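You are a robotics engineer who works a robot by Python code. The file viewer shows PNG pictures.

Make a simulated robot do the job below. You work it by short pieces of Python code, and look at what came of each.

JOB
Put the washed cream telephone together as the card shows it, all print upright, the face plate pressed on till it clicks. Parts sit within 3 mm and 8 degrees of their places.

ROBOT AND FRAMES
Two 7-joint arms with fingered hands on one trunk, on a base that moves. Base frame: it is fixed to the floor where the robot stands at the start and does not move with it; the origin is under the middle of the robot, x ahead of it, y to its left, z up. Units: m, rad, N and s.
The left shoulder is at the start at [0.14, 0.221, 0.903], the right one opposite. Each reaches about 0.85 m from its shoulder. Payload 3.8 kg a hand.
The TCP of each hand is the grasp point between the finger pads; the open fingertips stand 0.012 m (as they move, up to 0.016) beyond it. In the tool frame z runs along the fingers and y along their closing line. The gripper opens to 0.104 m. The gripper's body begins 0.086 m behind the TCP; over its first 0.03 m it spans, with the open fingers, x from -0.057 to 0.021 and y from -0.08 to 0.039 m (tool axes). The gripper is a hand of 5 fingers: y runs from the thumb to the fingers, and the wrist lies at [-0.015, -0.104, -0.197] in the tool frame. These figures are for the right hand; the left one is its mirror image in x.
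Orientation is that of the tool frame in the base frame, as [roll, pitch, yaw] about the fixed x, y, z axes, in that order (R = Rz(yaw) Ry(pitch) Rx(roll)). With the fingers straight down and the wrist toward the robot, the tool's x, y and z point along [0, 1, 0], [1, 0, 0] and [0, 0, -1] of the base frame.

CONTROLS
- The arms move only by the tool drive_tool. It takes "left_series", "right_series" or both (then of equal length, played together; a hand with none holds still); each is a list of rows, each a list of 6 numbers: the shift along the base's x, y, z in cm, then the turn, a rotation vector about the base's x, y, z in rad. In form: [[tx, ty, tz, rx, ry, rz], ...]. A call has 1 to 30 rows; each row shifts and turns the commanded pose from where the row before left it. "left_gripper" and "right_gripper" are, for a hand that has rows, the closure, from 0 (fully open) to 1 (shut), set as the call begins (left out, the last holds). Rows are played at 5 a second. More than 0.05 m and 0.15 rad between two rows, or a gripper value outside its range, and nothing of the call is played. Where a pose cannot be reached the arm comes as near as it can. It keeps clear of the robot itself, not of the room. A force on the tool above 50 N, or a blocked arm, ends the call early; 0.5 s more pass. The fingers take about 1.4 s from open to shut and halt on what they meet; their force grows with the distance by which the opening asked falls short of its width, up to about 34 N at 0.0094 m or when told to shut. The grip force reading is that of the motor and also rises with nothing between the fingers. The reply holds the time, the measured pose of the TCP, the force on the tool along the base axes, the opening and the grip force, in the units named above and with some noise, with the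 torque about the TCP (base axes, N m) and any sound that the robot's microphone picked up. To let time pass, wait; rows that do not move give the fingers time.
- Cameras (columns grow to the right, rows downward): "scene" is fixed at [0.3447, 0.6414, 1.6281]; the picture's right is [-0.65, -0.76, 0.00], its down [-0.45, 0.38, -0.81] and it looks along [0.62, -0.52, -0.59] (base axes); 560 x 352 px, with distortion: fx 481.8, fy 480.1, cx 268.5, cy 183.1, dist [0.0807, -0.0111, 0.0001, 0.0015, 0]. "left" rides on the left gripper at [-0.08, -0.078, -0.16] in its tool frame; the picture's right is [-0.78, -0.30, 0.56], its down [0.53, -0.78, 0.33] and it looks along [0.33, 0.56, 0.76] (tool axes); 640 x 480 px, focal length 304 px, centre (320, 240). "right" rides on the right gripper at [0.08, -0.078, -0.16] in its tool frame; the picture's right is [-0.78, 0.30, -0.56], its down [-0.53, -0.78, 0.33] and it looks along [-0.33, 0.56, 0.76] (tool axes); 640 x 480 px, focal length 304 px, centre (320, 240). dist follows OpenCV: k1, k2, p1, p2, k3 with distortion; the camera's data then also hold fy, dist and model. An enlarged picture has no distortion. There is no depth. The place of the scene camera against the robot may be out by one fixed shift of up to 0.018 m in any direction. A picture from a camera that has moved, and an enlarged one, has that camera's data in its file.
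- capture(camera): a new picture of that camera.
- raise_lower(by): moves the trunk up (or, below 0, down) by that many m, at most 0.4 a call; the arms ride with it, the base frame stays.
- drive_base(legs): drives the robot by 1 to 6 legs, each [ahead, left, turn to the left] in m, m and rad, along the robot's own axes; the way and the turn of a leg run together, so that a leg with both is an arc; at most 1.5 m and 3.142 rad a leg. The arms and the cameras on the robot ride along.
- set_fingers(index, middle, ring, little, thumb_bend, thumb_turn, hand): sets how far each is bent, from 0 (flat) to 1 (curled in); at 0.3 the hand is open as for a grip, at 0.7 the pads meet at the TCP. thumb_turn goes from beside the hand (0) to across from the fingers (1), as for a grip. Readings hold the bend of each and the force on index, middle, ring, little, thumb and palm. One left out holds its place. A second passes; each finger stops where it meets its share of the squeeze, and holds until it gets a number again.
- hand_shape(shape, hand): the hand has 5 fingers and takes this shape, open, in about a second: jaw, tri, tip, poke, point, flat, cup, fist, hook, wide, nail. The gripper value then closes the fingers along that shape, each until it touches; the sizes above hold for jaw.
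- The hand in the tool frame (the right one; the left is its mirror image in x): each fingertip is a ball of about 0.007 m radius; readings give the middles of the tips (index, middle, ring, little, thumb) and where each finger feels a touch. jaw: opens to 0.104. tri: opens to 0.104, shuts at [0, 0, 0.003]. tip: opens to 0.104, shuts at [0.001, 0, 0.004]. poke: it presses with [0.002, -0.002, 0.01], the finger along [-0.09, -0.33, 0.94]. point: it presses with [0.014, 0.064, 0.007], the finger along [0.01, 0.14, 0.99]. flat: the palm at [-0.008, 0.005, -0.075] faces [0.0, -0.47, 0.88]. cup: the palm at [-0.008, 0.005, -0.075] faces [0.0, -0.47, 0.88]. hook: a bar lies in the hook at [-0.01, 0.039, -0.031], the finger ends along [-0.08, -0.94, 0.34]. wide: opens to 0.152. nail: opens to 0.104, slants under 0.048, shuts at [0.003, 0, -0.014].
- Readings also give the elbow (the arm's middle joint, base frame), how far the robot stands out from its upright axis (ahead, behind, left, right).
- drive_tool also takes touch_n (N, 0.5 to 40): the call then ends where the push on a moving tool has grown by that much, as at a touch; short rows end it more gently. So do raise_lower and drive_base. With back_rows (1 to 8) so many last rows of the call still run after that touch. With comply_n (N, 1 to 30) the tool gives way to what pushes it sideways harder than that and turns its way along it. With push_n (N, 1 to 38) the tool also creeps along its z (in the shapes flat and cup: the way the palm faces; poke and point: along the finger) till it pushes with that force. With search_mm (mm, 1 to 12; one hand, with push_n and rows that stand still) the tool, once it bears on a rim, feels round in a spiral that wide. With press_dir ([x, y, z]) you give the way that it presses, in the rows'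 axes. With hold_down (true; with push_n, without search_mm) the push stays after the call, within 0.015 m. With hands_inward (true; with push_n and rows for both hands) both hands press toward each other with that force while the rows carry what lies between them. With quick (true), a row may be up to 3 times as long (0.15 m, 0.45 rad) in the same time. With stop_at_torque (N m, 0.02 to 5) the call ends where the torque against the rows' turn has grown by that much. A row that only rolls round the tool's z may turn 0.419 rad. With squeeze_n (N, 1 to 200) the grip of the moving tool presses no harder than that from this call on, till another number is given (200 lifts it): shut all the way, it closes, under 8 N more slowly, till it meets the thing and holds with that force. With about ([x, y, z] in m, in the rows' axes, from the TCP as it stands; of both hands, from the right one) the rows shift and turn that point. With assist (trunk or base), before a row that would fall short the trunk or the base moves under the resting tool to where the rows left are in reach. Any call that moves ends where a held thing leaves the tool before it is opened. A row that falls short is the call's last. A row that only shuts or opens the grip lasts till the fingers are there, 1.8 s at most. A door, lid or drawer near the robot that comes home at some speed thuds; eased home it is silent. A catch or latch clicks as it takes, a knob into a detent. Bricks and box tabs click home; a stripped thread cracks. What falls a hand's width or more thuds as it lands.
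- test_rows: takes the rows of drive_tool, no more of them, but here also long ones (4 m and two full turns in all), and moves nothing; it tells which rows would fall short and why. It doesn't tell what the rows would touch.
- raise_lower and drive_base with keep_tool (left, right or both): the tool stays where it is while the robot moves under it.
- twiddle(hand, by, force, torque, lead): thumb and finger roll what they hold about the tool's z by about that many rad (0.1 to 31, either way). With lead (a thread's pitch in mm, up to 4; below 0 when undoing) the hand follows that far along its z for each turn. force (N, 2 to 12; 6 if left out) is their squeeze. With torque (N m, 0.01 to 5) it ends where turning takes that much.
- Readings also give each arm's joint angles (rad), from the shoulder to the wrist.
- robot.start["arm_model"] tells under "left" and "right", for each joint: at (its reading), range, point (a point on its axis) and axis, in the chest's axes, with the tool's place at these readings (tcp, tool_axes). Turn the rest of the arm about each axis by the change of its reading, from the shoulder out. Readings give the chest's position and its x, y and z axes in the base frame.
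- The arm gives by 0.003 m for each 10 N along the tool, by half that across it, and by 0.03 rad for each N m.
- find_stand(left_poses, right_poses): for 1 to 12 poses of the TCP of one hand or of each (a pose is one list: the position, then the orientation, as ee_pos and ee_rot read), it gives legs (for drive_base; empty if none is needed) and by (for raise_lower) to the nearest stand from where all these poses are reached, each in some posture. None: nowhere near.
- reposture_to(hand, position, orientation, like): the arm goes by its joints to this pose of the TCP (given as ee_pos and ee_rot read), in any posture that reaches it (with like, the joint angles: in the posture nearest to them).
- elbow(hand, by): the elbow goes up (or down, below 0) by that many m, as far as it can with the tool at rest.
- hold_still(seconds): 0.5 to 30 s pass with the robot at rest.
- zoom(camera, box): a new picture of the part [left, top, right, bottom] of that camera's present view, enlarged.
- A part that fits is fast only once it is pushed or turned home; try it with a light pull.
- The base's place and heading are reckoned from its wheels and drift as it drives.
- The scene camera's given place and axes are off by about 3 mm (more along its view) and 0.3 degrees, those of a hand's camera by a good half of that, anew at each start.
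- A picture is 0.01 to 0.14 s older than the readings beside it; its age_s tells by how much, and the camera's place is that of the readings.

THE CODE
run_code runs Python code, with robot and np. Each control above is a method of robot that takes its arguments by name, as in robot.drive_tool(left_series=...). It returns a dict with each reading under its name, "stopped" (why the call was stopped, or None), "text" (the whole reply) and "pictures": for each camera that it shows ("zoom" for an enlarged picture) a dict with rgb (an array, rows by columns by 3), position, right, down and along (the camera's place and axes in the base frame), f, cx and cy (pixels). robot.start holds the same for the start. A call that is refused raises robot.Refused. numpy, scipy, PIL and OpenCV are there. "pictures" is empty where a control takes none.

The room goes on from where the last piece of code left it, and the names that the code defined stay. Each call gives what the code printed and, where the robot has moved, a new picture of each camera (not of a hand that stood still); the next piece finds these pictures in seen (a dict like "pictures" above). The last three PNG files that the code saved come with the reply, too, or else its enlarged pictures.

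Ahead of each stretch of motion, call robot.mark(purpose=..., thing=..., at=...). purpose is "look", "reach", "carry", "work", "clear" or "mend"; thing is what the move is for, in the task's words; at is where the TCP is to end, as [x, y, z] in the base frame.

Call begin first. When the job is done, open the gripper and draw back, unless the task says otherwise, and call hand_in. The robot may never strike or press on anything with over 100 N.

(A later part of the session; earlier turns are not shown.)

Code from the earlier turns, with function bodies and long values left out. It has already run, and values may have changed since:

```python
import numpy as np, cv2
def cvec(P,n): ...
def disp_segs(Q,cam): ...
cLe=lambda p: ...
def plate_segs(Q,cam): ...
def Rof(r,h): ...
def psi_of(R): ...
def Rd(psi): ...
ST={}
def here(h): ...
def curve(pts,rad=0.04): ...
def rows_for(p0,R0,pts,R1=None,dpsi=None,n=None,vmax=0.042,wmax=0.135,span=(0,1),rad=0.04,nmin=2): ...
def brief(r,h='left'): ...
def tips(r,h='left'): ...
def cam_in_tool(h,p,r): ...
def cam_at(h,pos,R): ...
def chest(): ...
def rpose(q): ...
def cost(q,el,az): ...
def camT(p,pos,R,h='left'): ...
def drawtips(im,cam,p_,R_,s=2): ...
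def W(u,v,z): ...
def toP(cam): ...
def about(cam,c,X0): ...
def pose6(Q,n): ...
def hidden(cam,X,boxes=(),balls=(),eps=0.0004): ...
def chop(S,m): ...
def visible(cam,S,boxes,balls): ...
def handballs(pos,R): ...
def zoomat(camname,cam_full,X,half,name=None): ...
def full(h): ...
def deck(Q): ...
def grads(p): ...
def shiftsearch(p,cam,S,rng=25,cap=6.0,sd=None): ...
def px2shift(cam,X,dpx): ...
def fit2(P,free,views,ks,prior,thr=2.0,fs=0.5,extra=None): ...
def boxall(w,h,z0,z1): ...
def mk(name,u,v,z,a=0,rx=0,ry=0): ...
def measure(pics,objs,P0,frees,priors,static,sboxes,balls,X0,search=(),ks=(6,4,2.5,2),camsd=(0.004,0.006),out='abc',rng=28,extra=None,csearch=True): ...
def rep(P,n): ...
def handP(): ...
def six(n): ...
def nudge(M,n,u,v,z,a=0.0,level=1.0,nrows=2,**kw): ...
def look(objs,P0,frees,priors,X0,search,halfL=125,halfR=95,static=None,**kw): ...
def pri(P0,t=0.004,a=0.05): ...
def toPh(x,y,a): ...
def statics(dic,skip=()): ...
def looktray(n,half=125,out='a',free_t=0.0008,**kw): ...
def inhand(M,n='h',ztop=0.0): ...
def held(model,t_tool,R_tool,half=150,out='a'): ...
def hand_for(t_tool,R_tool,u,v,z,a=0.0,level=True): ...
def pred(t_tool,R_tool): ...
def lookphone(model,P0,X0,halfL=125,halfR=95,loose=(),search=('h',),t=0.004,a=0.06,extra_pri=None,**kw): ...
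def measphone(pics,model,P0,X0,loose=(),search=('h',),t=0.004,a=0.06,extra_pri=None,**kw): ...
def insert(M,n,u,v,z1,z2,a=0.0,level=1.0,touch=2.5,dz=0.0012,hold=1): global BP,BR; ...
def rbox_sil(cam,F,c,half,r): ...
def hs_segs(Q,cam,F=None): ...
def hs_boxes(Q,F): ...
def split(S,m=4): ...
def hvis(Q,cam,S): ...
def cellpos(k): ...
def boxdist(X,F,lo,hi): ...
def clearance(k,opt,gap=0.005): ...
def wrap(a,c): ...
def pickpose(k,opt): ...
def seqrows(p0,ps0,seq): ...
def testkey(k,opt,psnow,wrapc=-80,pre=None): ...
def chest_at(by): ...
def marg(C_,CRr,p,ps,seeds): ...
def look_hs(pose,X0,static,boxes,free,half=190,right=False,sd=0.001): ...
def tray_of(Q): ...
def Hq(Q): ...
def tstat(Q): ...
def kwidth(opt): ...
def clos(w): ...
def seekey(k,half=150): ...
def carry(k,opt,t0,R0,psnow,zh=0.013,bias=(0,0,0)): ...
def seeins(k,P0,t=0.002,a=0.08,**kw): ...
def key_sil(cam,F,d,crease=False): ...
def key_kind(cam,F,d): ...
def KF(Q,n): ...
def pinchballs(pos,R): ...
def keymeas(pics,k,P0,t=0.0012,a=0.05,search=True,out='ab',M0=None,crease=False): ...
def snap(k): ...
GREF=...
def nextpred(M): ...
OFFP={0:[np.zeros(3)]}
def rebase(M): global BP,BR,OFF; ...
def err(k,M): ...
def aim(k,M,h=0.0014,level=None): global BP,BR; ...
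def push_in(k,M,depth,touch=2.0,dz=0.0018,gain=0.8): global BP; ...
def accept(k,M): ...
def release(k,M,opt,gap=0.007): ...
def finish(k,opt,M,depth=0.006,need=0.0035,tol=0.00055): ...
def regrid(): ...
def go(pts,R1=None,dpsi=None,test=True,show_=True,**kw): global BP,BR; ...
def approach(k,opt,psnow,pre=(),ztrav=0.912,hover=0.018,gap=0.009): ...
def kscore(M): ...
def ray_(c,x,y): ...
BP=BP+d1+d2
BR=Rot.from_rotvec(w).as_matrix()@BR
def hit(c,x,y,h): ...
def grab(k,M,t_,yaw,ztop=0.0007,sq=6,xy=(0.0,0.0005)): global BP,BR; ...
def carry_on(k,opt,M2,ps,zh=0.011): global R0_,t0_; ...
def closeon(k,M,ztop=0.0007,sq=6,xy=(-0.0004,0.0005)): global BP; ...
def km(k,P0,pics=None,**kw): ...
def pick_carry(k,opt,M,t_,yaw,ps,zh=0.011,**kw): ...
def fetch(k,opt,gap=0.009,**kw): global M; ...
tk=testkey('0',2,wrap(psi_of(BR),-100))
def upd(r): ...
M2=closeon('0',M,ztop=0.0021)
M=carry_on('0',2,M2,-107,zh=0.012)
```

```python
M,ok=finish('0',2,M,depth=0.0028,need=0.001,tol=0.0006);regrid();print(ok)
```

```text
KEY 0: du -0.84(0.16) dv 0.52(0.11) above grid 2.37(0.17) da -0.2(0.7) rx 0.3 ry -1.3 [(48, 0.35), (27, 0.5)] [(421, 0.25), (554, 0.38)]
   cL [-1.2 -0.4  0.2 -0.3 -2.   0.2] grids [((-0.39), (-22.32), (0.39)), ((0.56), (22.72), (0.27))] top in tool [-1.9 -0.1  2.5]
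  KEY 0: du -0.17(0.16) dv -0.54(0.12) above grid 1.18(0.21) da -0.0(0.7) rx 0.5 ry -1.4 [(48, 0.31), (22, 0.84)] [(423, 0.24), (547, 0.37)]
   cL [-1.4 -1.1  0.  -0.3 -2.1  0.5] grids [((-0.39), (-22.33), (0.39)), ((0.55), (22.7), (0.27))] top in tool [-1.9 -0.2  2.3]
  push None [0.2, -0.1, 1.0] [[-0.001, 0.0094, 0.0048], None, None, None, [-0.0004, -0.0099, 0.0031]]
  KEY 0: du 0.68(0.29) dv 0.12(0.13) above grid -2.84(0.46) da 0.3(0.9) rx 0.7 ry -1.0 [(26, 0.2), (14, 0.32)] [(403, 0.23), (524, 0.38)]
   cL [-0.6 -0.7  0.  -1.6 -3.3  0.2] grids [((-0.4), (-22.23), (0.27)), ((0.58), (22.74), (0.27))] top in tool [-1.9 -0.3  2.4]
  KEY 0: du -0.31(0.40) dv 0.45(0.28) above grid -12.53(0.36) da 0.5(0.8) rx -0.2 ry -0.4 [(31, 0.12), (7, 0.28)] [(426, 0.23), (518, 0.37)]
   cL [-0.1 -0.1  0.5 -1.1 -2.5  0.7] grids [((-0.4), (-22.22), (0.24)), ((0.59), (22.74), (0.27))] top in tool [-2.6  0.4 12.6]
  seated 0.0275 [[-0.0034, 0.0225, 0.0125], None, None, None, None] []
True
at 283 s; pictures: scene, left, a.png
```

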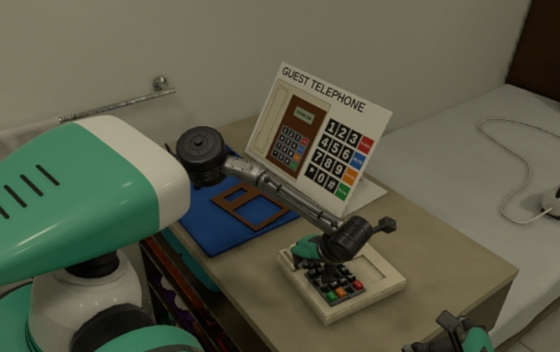

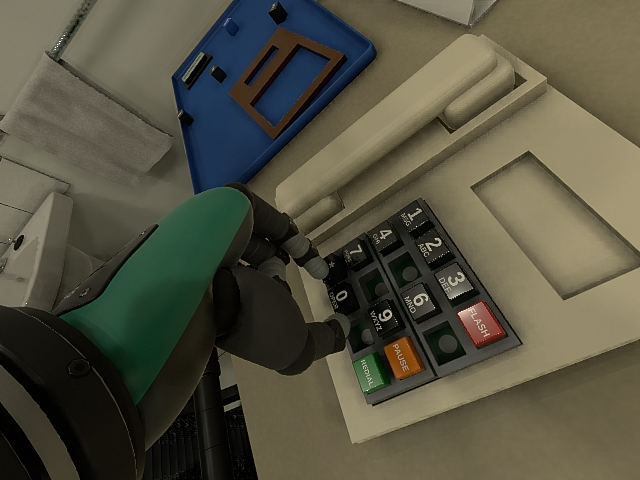

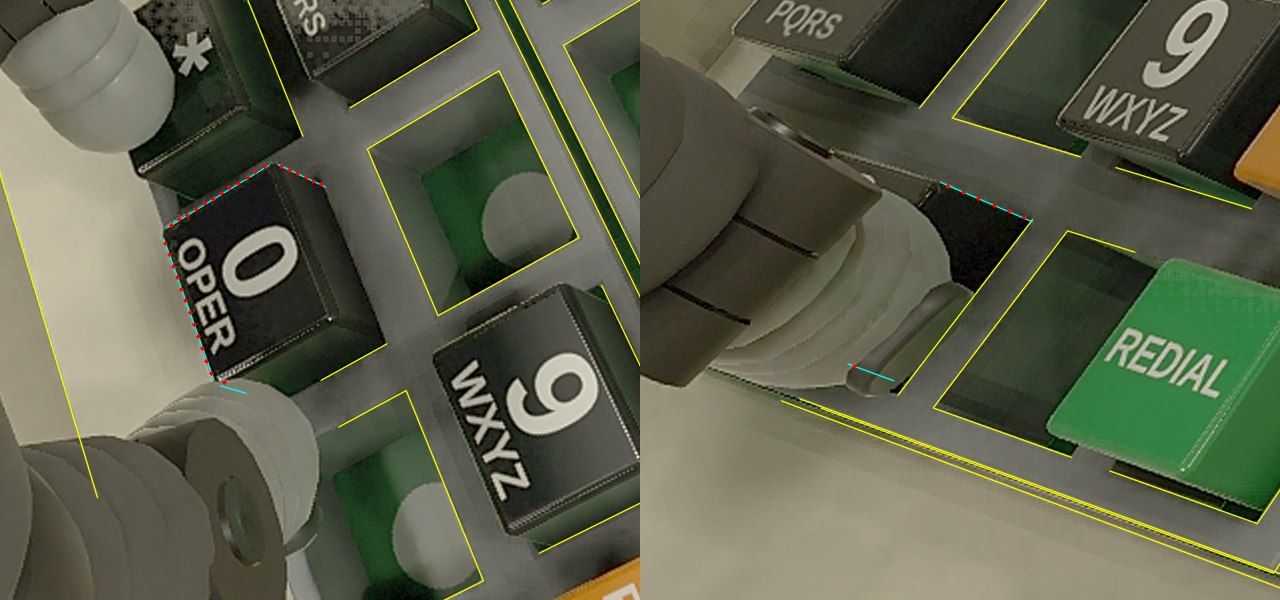

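```python
tk=testkey('#',0,wrap(psi_of(BR),-100));print(tk)
OFFP[0]=OFFP[0][-1:]
if tk[1]=='ok': M=fetch('#',0,gap=0.008,zh=0.012,ztop=0.002)
```

```text
(-182, 'ok')
rows 31 t 289.2 None [1.3196, 0.1006, 0.8446] psi 178.0 q [2.187, 1.45, -1.908, 1.367, 2.255, -1.576, -1.587] elbow z 1.04 {}
key top in tool [ 0.54  0.91 18.  ] yaw -1.75 vs map -0.10 -0.07 1.75 cL [ 0.3  2.1 -0.6  0.   1.3 -0. ] [(158, 0.35)]
before closing [1.31 1.92 1.35] [-1.2 -1.7 -0.6 -0.6  2.7 -2. ]
  grip 0.0107 4.8 [[-0.0015, 0.0063, 0.0051], None, None, None, [0.0002, -0.0088, 0.0033]] [ 1.7  0.  -0. ]
  inhand [-0.1  2.  23.4]
rows 20 t 295.7 None [0.8022, 0.11, 0.8688] psi -101.3 q [2.257, 0.325, -1.848, 1.897, 1.222, -1.269, 1.58] elbow z 1.1363 {}
  bias [ 2.1 -1.3  0.1] [[-0.0004, 0.0063, 0.0042], None, None, None, [-0.0001, -0.0095, 0.0031]] []
  KEY #: du -1.29(0.16) dv -1.39(0.07) above grid 5.95(0.13) da -0.5(0.5) rx -1.8 ry 0.1 [(43, 0.43), (55, 0.25)] [(316, 0.21), (511, 0.42)]
   cL [ 0.9 -0.9  2.4 -0.1 -2.5 -1.2] grids [((-0.35), (-22.44), (0.1)), ((0.46), (22.54), (0.09))] top in tool [-0.2 -0.5  3. ]
at 296 s; pictures: scene, left, b.png, a.png
```

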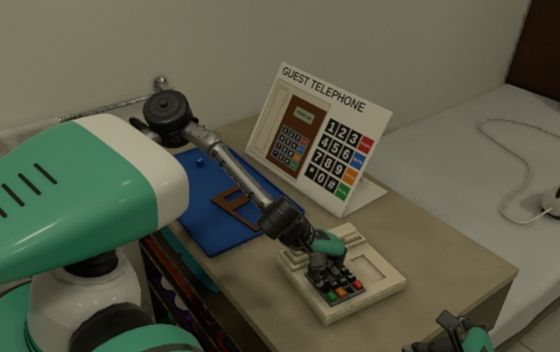

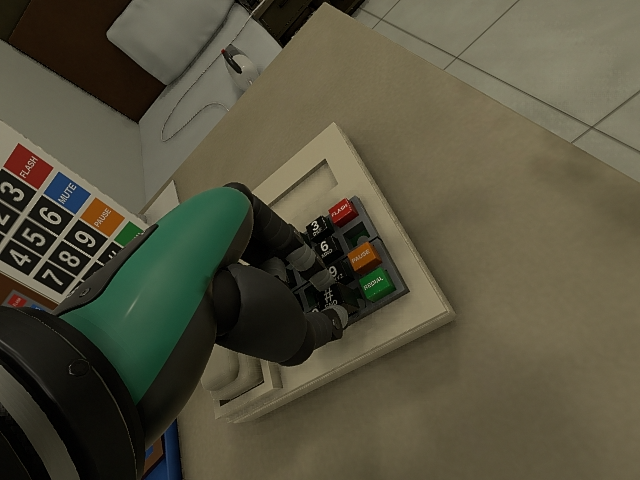

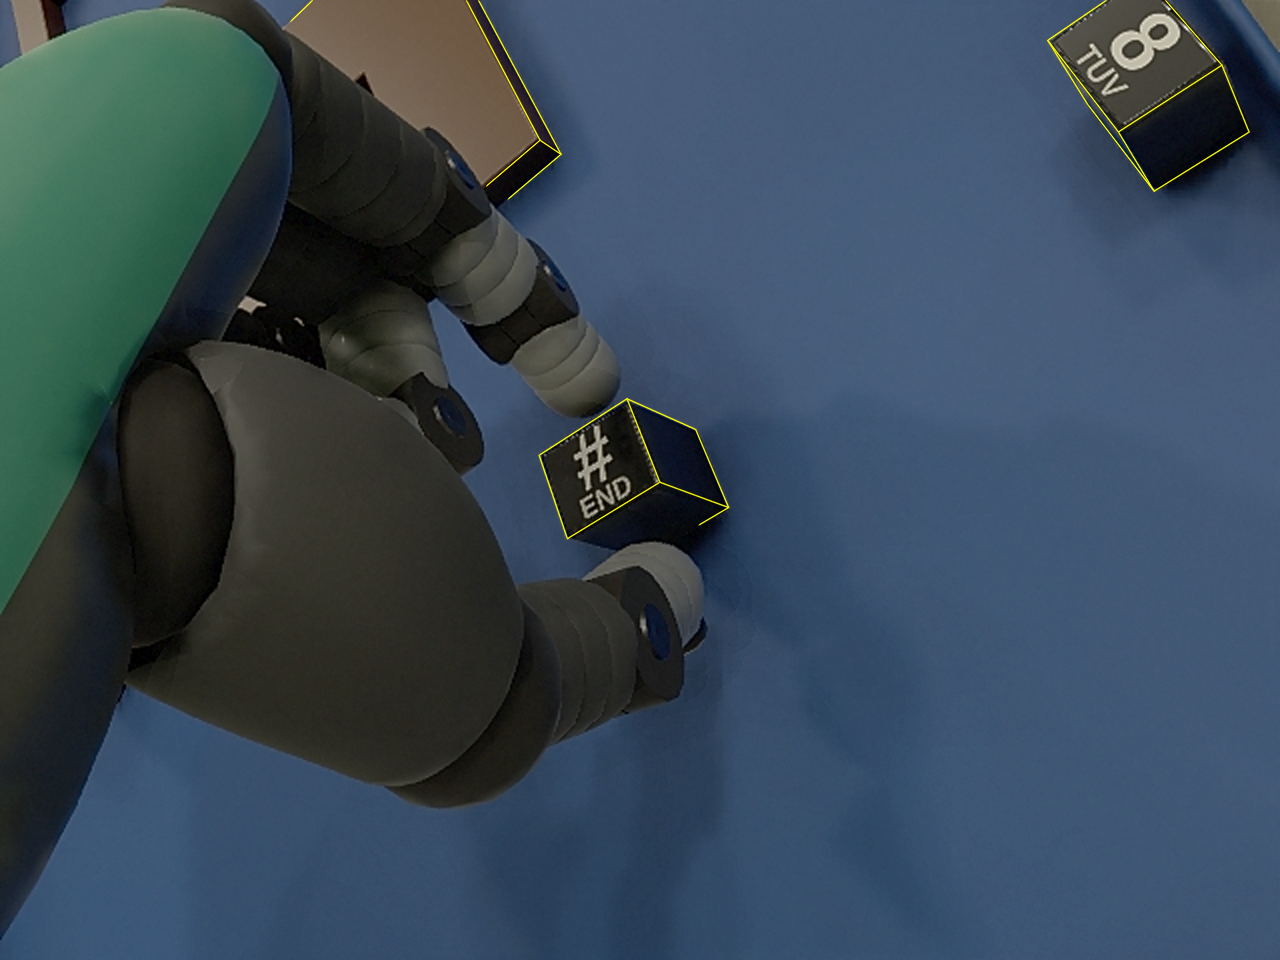

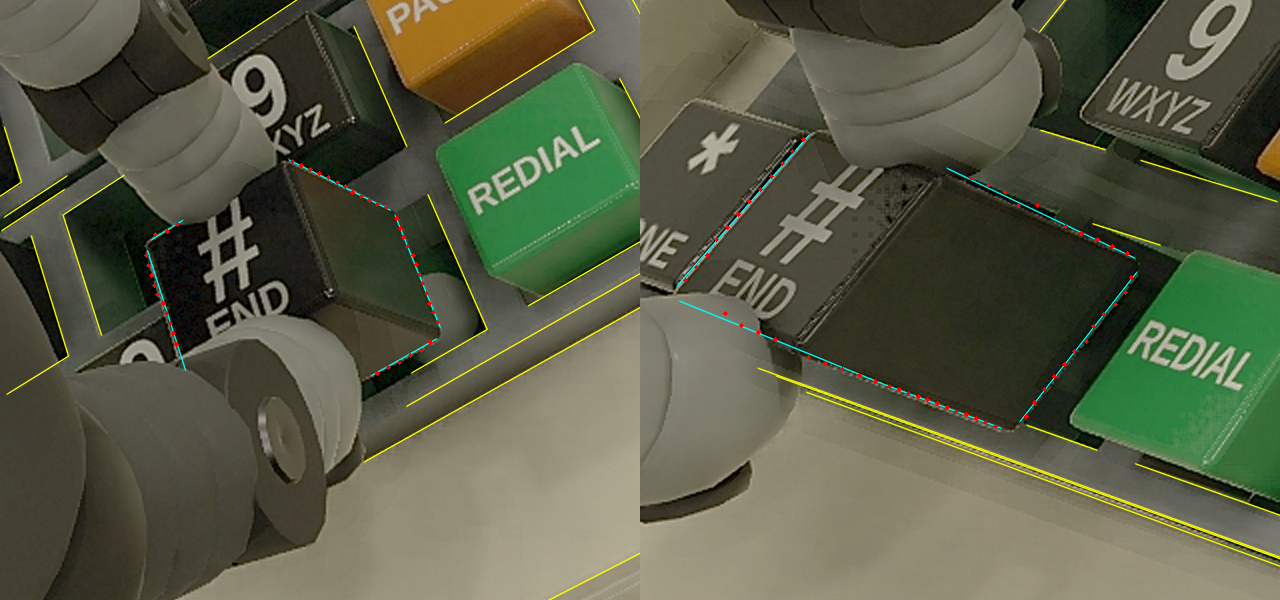

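```python
regrid()
M,ok=finish('#',0,M,depth=0.0026,need=0.001,tol=0.0006);regrid();print(ok)
```

```text
KEY #: du -0.27(0.14) dv 0.19(0.07) above grid 2.96(0.15) da -0.7(0.5) rx -1.5 ry 0.2 [(47, 0.27), (51, 0.6)] [(308, 0.21), (473, 0.37)]
   cL [ 0.4 -0.4  3.3 -0.9 -2.  -2. ] grids [((-0.36), (-22.47), (0.05)), ((0.49), (22.52), (0.06))] top in tool [-0.4 -0.9  2.6]
  push stopped in row 5 (left hand): the force on the tool changed by as much as was asked; the commanded pose now lies on the row's line, as far along as the tool got [0.4, -0.7, -0.6] [[-0.0009, 0.0066, 0.0052], None, None, None, [0.0001, -0.009, 0.0023]]
  KEY #: du 0.12(0.29) dv -0.92(0.26) above grid -3.64(0.17) da 0.8(0.7) rx -0.5 ry 0.4 [(30, 0.33), (23, 0.35)] [(290, 0.28), (467, 0.46)]
   cL [ 0.2 -1.2  2.2  0.2 -1.3 -0.7] grids [((-0.46), (-22.04), (-0.43)), ((0.43), (22.38), (0.27))] top in tool [-0.6 -1.1  2.5]
NOT IN
False
at 299 s; pictures: scene, left, a.png
```

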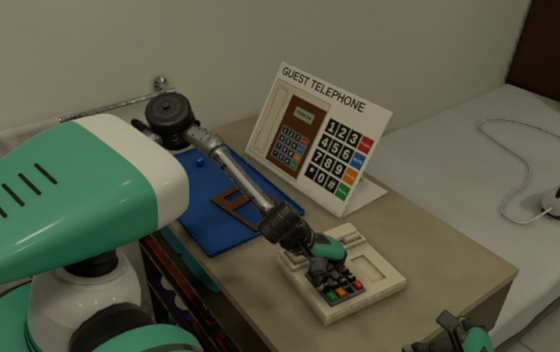

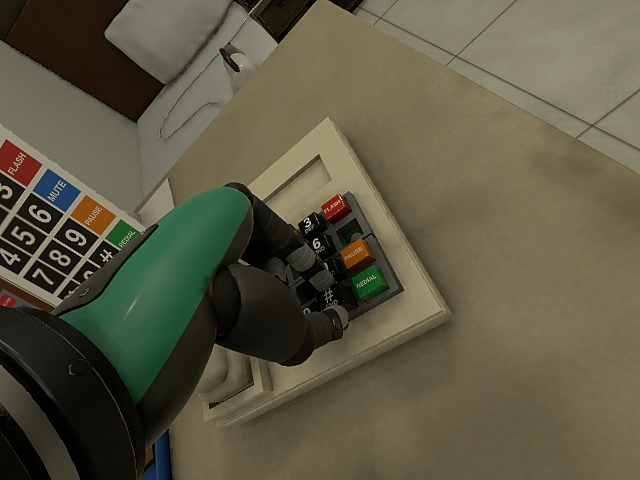

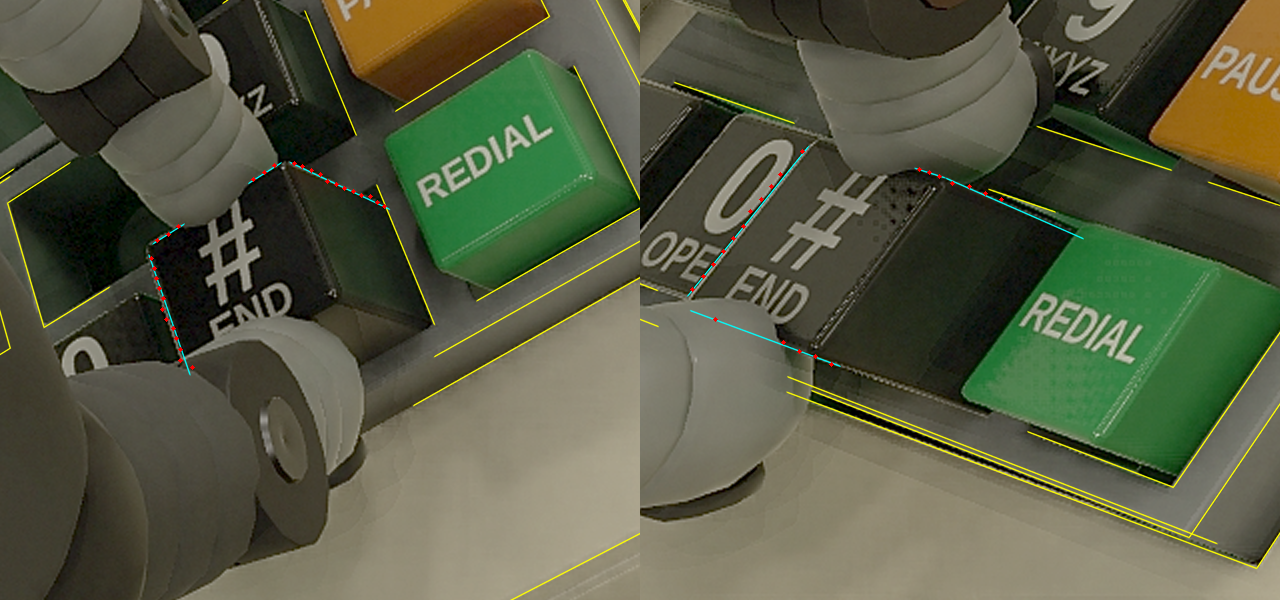

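```python
def release(k,M,opt,gap=0.007,lift=0.0):
    global BP
    rebase(M);robot.mark(purpose='clear',thing='key '+k,at=[float(x) for x in BP+[0,0,0.02]])
    rows=[[0]*6] if not lift else [[0,0,lift*50,0,0,0],[0,0,lift*50,0,0,0],[0]*6]
    r=upd(robot.drive_tool(left_series=rows,left_gripper=clos(kwidth(opt)+gap)));BP=BP+[0,0,lift]
    u,v,a=cellpos(k);M=km(k,mk('h',u,v,-0.005,a),search=False,t=0.001,a=0.03)
    ok=abs(M['hz']+0.005)<0.0012 and M['_info'][0][0]>15 and (M['_info'][0][1] or 9)<0.7
    print('  seated' if ok else '  CHECK',r['left_gripper_width'],r.get('left_touch'),r['left_wrist_force'])
    if ok:accept(k,M)
    return M,ok
M,ok=release('#',M,0,gap=0.005,lift=0.001);regrid()
```

```text
KEY #: du -0.04(0.41) dv -0.18(0.17) above grid -12.46(0.19) da 0.9(0.5) rx -0.5 ry -0.1 [(30, 0.69), (44, 0.27)] [(314, 0.38), (523, 0.27)]
   cL [ 0.1 -0.6 -1.2  0.2  2.  -0.5] grids [((-0.29), (-20.65), (0.05)), ((0.4), (22.89), (0.08))] top in tool [-0.4  1.8 11.2]
  seated 0.0185 [[-0.0023, 0.0184, 0.0103], None, None, None, None] [1.8, 2.1, 1.1]
at 301 s; pictures: scene, left, a.png
```

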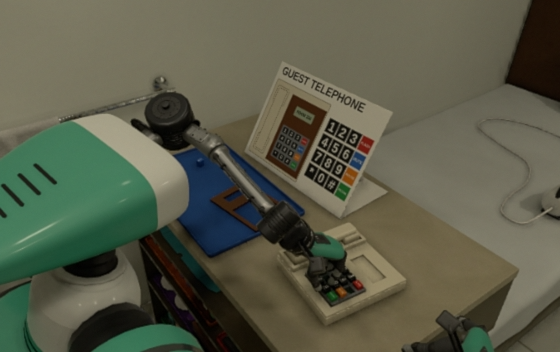

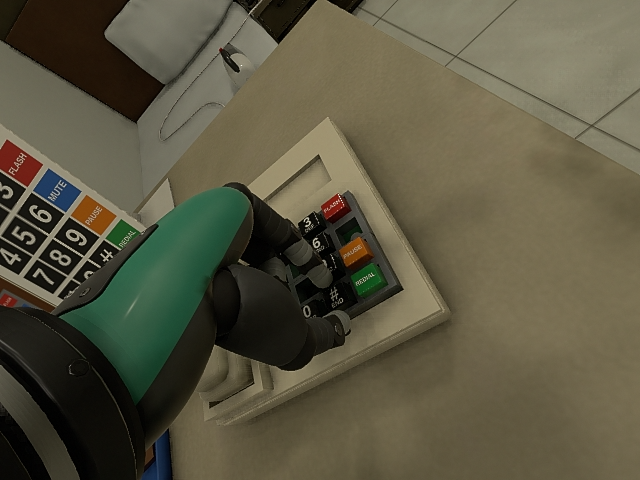

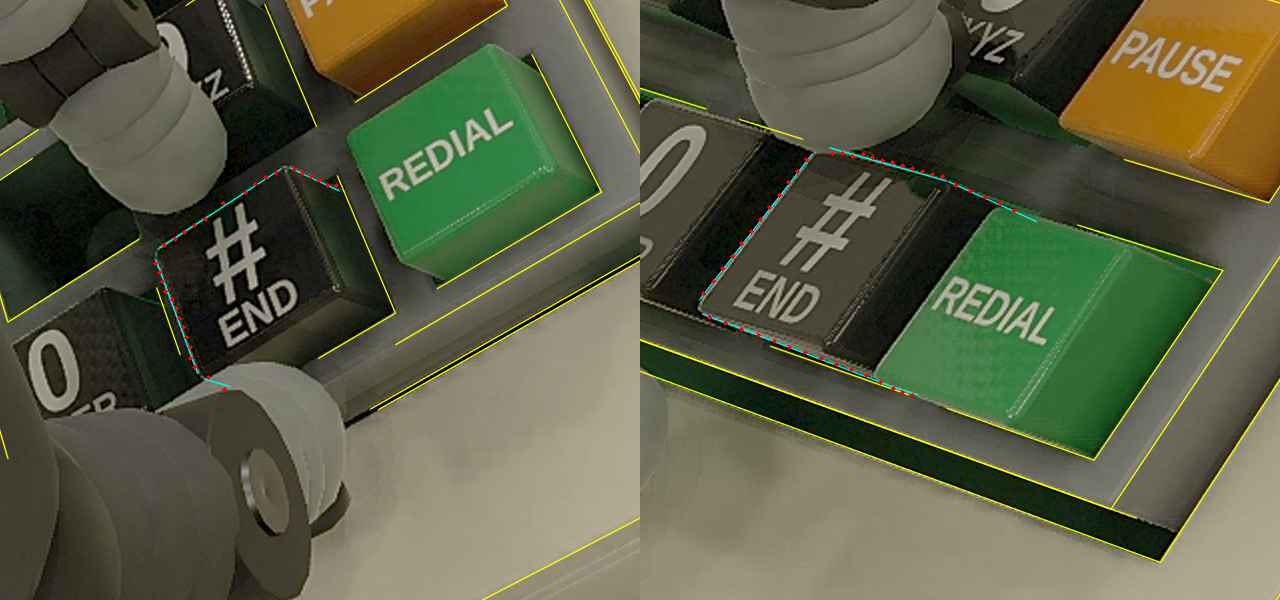

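```python
print(GREF)
tk=testkey('5',0,wrap(psi_of(BR),-100));print(tk)
if tk[1]=='ok': M=fetch('5',0,gap=0.008,zh=0.0115,ztop=0.002)
```

```text
{'g1': {'m': 'grid', 'u': -0.00021243657134697387, 'v': -0.02044761804613616, 'z': -0.005, 'a': np.float64(-0.0001672727326393623)}, 'g2': {'m': 'grid', 'u': 0.0004150482740276647, 'v': 0.0229, 'z': -0.005, 'a': np.float64(0.002545509903634413)}}
(-49, 'ok')
rows 18 t 304.5 None [1.2858, -0.0314, 0.8441] psi -49.3 q [2.299, 1.199, -2.082, 1.669, 1.086, -1.286, 1.37] elbow z 1.0745 {}
key top in tool [-1.94  0.52 18.74] yaw 1.54 vs map 0.07 -0.13 -1.62 cL [ 0.5  0.8  0.1 -1.3 -0.1 -1.4] [(157, 0.18)]
before closing [ 0.75 -0.23  3.26] [-0.1  1.1  1.3 -0.5  0.4  1.2]
  grip 0.0122 6.0 [[-0.0013, 0.0083, 0.0039], None, None, None, [-0.0003, -0.0068, 0.0027]] [ 0.  -0.   1.3]
  inhand [ 0.7 -0.2 24.2]
rows 19 t 311.7 None [0.8161, 0.0616, 0.8694] psi -102.6 q [2.227, 0.368, -1.861, 1.782, 1.23, -1.19, 1.417] elbow z 1.1259 {}
  bias [ 0.7 -1.2 -1.2] [[-0.0003, 0.0084, 0.0043], None, None, None, [-0.0014, -0.0065, 0.0034]] []
  KEY 5: du -0.68(0.19) dv 0.08(0.09) above grid 6.34(0.14) da -0.2(0.6) rx -0.3 ry -0.1 [(42, 0.43), (54, 0.23)] [(388, 0.26), (414, 0.3)]
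   cL [-0.3 -1.5  0.2 -1.8 -2.6  1.8] grids [((-0.18), (-20.6), (0.06)), ((0.29), (22.9), (0.06))] top in tool [0.6 1.3 2.1]
at 312 s; pictures: scene, left, b.png, a.png
```

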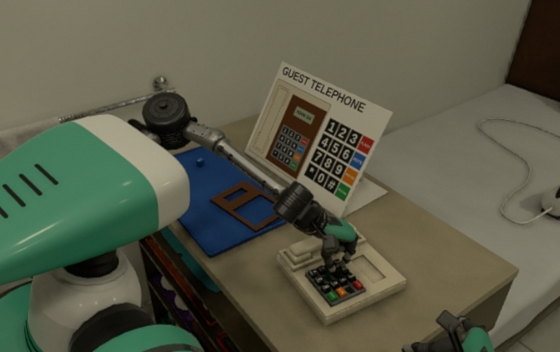

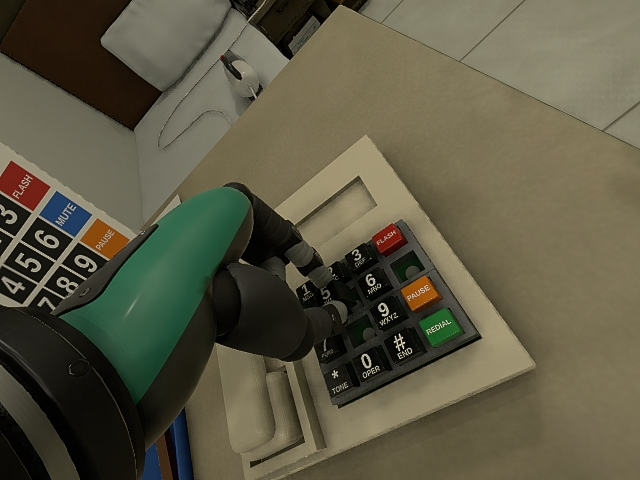

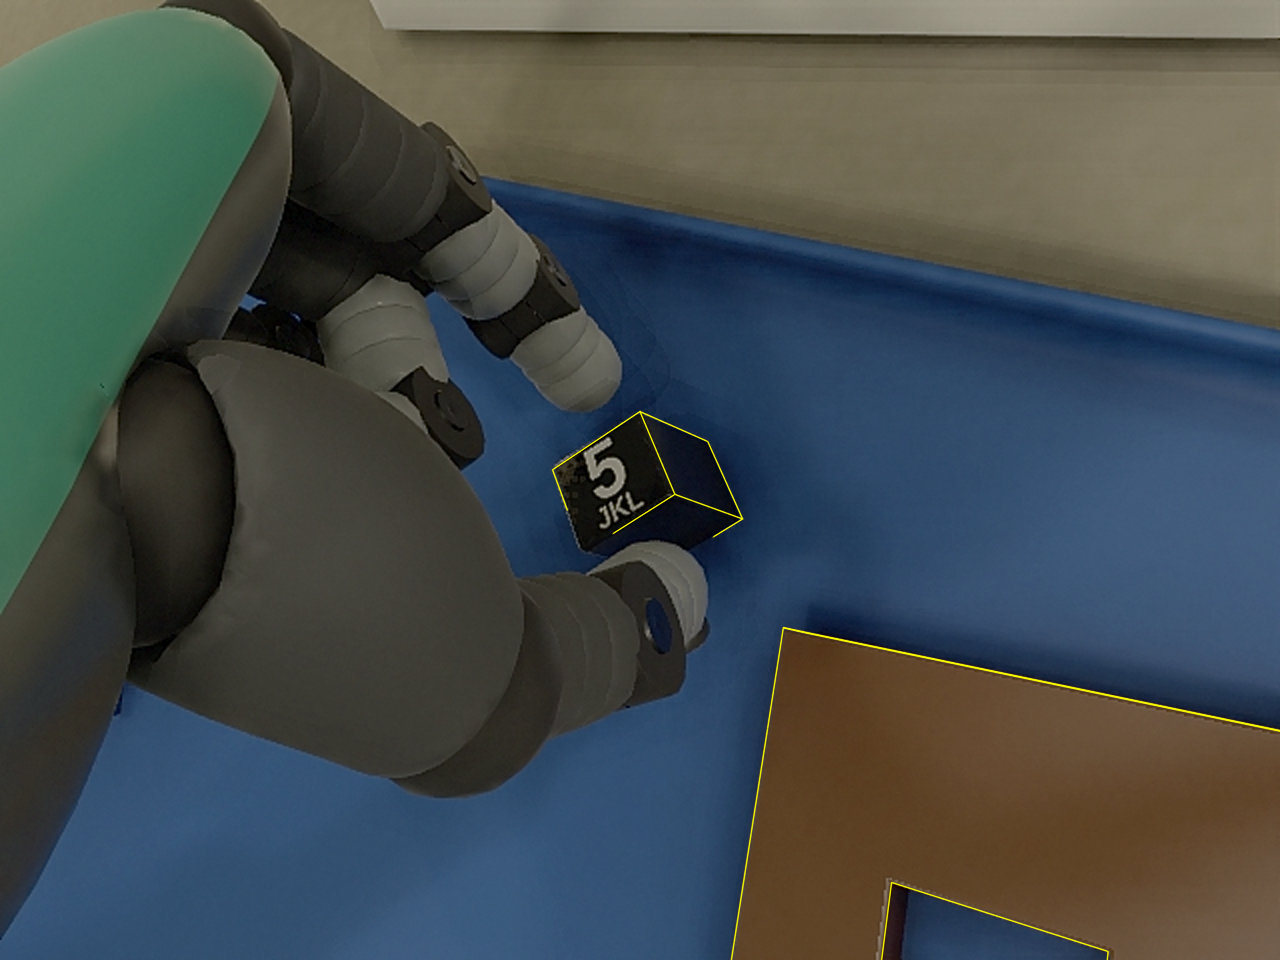

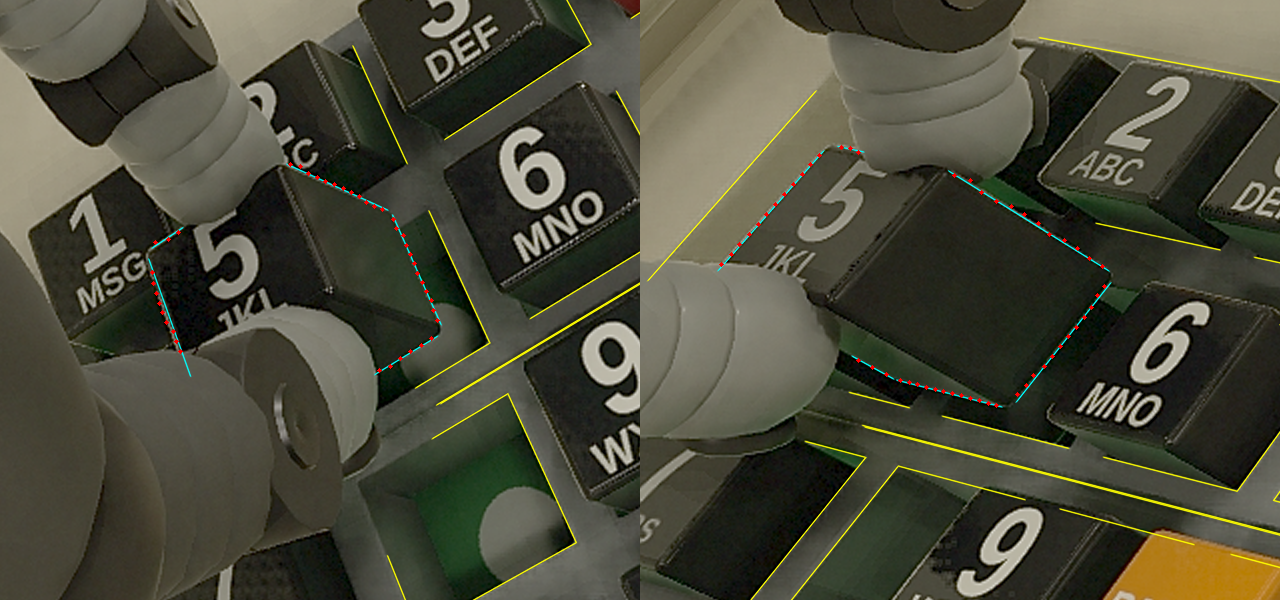

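```python
def centre(k,M,tol=0.0006,hmax=0.0035):
    for i in range(3):
        eu,ev,h,ea=err(k,M)
        if M['_info'][0][0]<20 or (M['_info'][0][1] or 9)>0.9 or np.hypot(eu,ev)>0.006 or max(abs(M['hrx']),abs(M['hry']))>0.12: print('POOR FIT');return M,False
        if max(abs(eu),abs(ev))<tol and abs(ea)<np.radians(2) and h<hmax:return M,True
        M=aim(k,M,h=0.0016 if i==0 else min(0.0012,max(h-0.0003,0.0008)))
    eu,ev,h,ea=err(k,M);return M,max(abs(eu),abs(ev))<tol*1.3
M,ok=centre('5',M)
if ok:
    M=push_in('5',M,0.0016,gain=0.6)
    if err('5',M)[2]<-0.0006 and max(map(abs,err('5',M)[:2]))<0.0009: M,ok=release('5',M,0,gap=0.005,lift=0.0015);regrid()
```

```text
KEY 5: du 0.00(0.16) dv 0.41(0.09) above grid 1.92(0.14) da -0.0(0.6) rx -0.2 ry -0.2 [(43, 0.53), (42, 0.13)] [(371, 0.25), (405, 0.27)]
   cL [-0.2 -1.   0.6 -2.1 -1.6  1.4] grids [((-0.17), (-20.6), (0.07)), ((0.29), (22.89), (0.04))] top in tool [0.7 1.2 2.2]
  push None [0.1, 1.2, 1.0] [[-0.0005, 0.0083, 0.0042], None, None, None, [-0.0004, -0.0059, 0.0034]]
  KEY 5: du 0.36(0.18) dv -0.01(0.15) above grid -1.64(0.17) da -0.6(0.6) rx -0.6 ry -1.2 [(46, 0.73), (33, 0.32)] [(369, 0.26), (380, 0.29)]
   cL [-0.1 -1.1  0.6 -3.2 -2.7  2.2] grids [((-0.18), (-20.59), (0.02)), ((0.28), (22.91), (0.09))] top in tool [0.8 1.3 2.2]
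  KEY 5: du -0.16(0.45) dv -0.18(0.35) above grid -12.61(0.22) da -0.1(0.8) rx -0.0 ry -0.5 [(28, 0.51), (33, 0.18)] [(376, 0.21), (409, 0.28)]
   cL [-0.4 -0.3  0.1 -2.4 -2.8  2.2] grids [((-0.16), (-20.59), (-0.01)), ((0.27), (22.9), (0.06))] top in tool [ 0.6  1.2 14.8]
  seated 0.0194 None [-0.1, 0.8, 0.1]
at 315 s; pictures: scene, left, a.png
```

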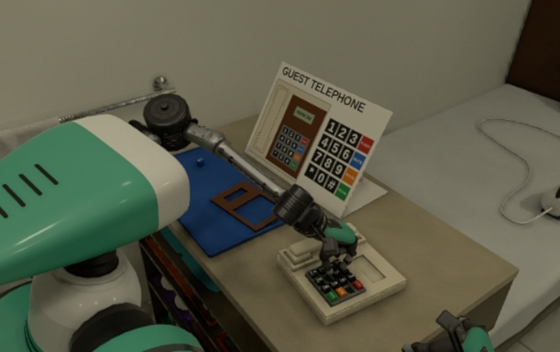

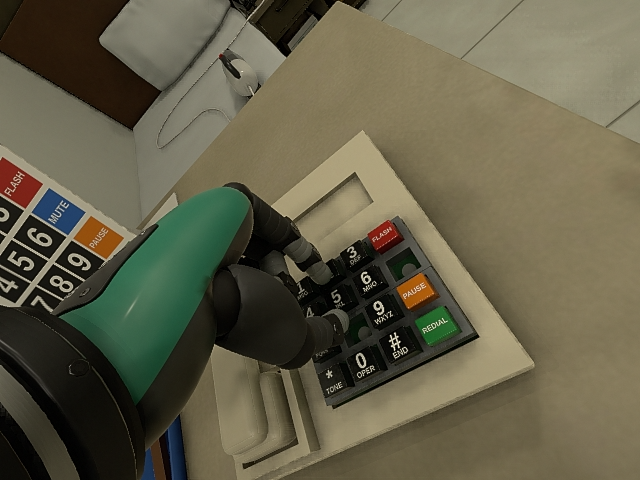

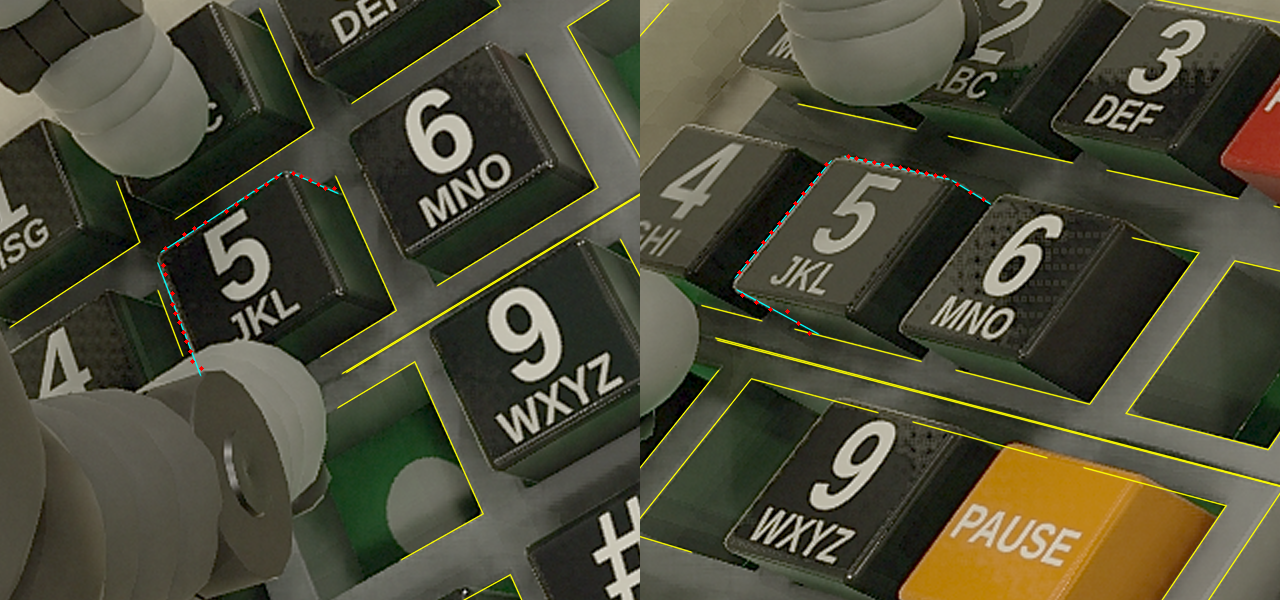

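```python
tk=testkey('MUTE',1,wrap(psi_of(BR),-100));print(tk)
import dis
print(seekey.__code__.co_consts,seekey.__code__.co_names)
_lt=looktray
def looktray(name,half,**kw):
    return _lt(name,max(half,LTH),**kw)
LTH=230
OFFP[1]=OFFP[1][-1:]
if tk[1]=='ok': M=fetch('MUTE',1,gap=0.008,zh=0.0115,ztop=0.0022)
```

```text
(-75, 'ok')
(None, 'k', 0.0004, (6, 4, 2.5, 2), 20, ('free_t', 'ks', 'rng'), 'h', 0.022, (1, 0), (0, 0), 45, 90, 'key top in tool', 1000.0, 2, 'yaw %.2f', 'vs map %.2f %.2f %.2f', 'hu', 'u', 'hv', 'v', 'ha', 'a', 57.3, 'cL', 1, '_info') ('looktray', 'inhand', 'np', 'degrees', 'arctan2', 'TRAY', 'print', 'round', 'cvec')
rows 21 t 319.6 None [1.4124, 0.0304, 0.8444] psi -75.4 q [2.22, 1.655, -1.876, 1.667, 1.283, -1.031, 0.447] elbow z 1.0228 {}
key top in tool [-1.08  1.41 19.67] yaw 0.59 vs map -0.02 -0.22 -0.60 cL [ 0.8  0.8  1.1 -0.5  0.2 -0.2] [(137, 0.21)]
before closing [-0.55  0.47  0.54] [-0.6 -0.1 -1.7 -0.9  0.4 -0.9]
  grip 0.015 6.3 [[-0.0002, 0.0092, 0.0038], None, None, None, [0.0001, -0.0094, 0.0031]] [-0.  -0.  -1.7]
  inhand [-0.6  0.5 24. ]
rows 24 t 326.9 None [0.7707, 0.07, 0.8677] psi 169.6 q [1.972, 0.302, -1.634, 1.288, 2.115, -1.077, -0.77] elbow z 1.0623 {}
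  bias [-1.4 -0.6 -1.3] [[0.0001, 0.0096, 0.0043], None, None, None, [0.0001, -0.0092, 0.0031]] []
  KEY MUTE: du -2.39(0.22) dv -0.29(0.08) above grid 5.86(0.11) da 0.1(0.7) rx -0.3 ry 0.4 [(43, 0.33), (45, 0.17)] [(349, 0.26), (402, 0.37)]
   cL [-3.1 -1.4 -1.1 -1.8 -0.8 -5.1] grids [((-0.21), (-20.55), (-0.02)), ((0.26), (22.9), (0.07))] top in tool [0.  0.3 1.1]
at 327 s; pictures: scene, left, b.png, a.png
```

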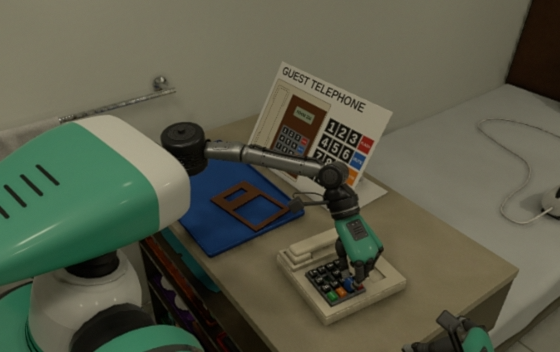

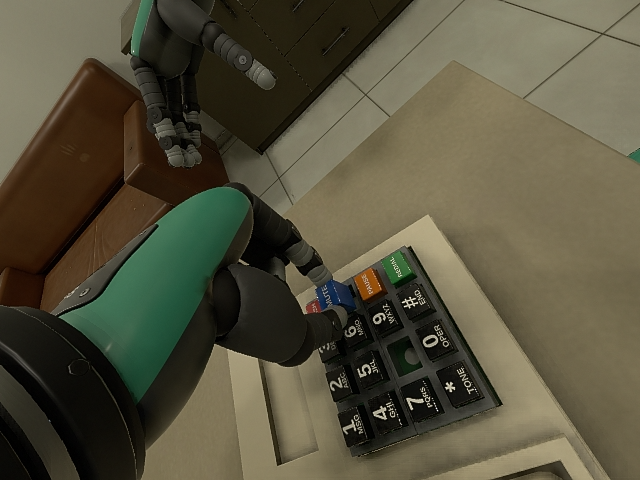

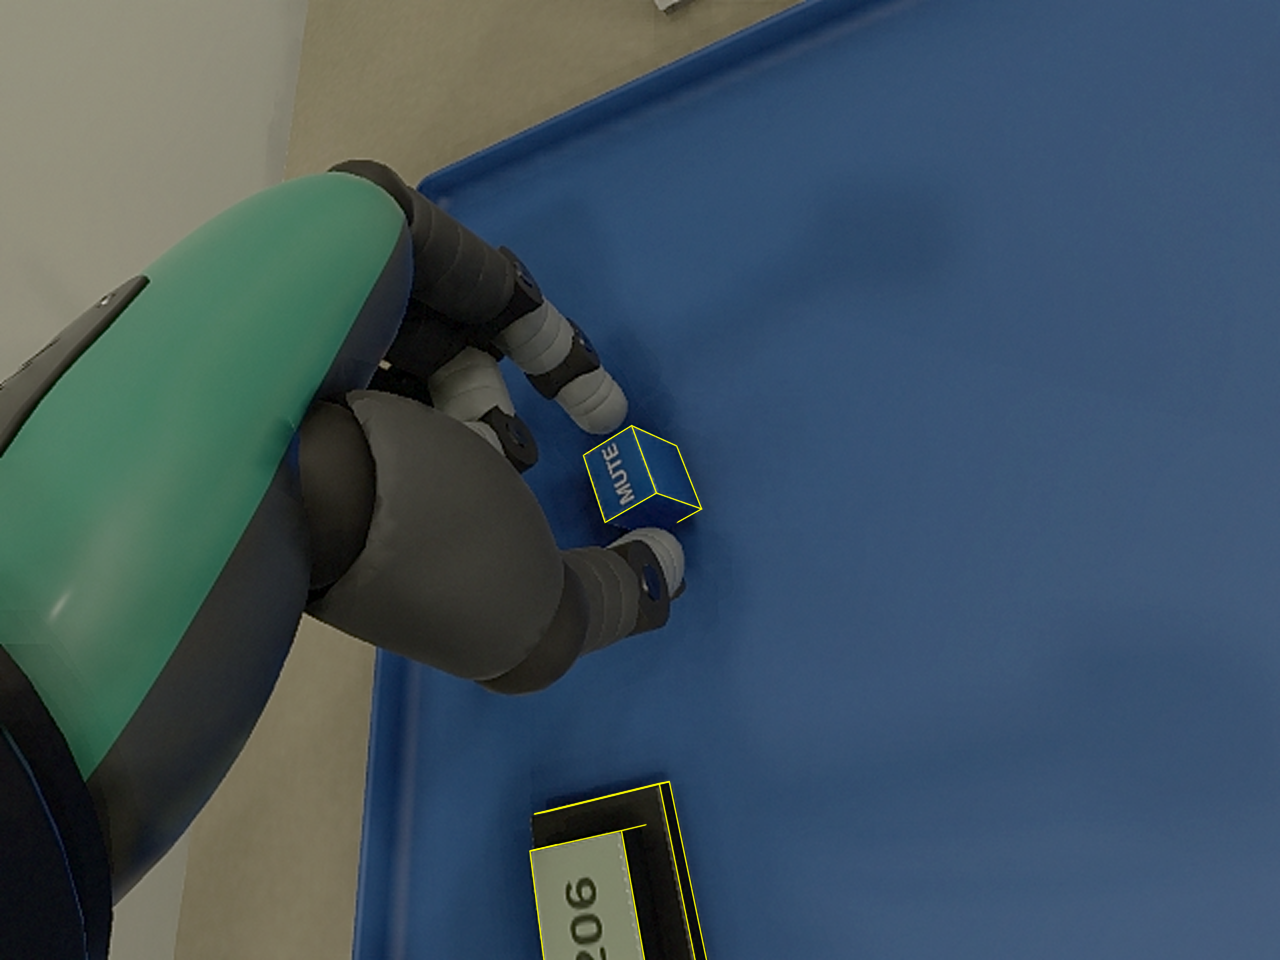

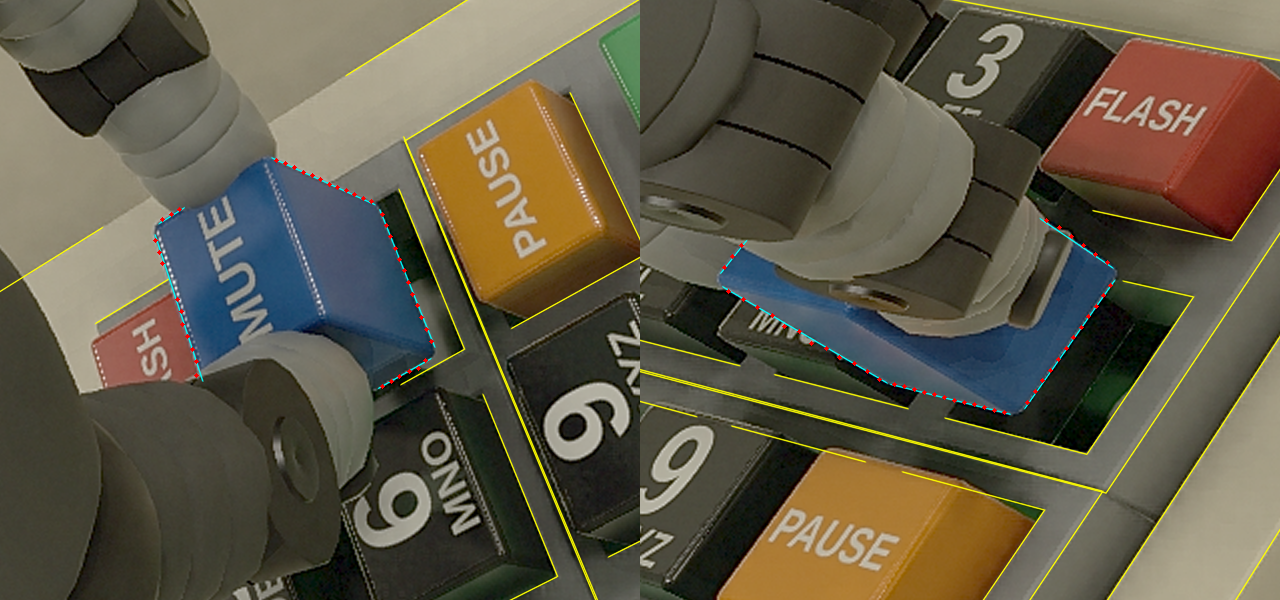

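```python
M,ok=centre('MUTE',M,tol=0.00055)
if ok:
    M=push_in('MUTE',M,0.0011,gain=0.6)
    if err('MUTE',M)[2]<-0.0004 and max(map(abs,err('MUTE',M)[:2]))<0.0008: M,ok=release('MUTE',M,1,gap=0.005,lift=0.001);regrid()
```

```text
KEY MUTE: du -0.07(0.15) dv 0.11(0.07) above grid 2.90(0.10) da 0.4(0.5) rx -0.4 ry 0.5 [(41, 0.26), (44, 0.15)] [(342, 0.25), (400, 0.39)]
   cL [-3.2 -1.2  0.2 -2.1 -1.  -4.7] grids [((-0.21), (-20.55), (-0.02)), ((0.26), (22.89), (0.06))] top in tool [0.  0.4 1.1]
  push None [0.3, -0.4, -0.3] [[0.0001, 0.0087, 0.0043], None, None, None, [0.0004, -0.0088, 0.0031]]
  KEY MUTE: du 0.72(0.19) dv 0.55(0.07) above grid -0.62(0.14) da 0.3(0.6) rx -0.2 ry 0.7 [(43, 0.19), (32, 0.09)] [(346, 0.27), (382, 0.42)]
   cL [-2.3 -0.8  0.7 -1.9 -1.5 -4.4] grids [((-0.22), (-20.55), (-0.01)), ((0.28), (22.87), (0.06))] top in tool [-0.   0.4  1.1]
  KEY MUTE: du 0.66(0.41) dv -0.24(0.37) above grid -11.91(0.17) da -0.4(1.0) rx 0.1 ry 0.8 [(25, 0.16), (12, 0.14)] [(353, 0.22), (375, 0.39)]
   cL [ 0.2 -0.2 -1.1 -1.5 -0.8 -4.5] grids [((-0.24), (-20.57), (-0.05)), ((0.37), (22.9), (0.06))] top in tool [-0.8  0.2 12.3]
  seated 0.0229 None [0.4, 0.0, -0.6]
at 330 s; pictures: scene, left, a.png
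```

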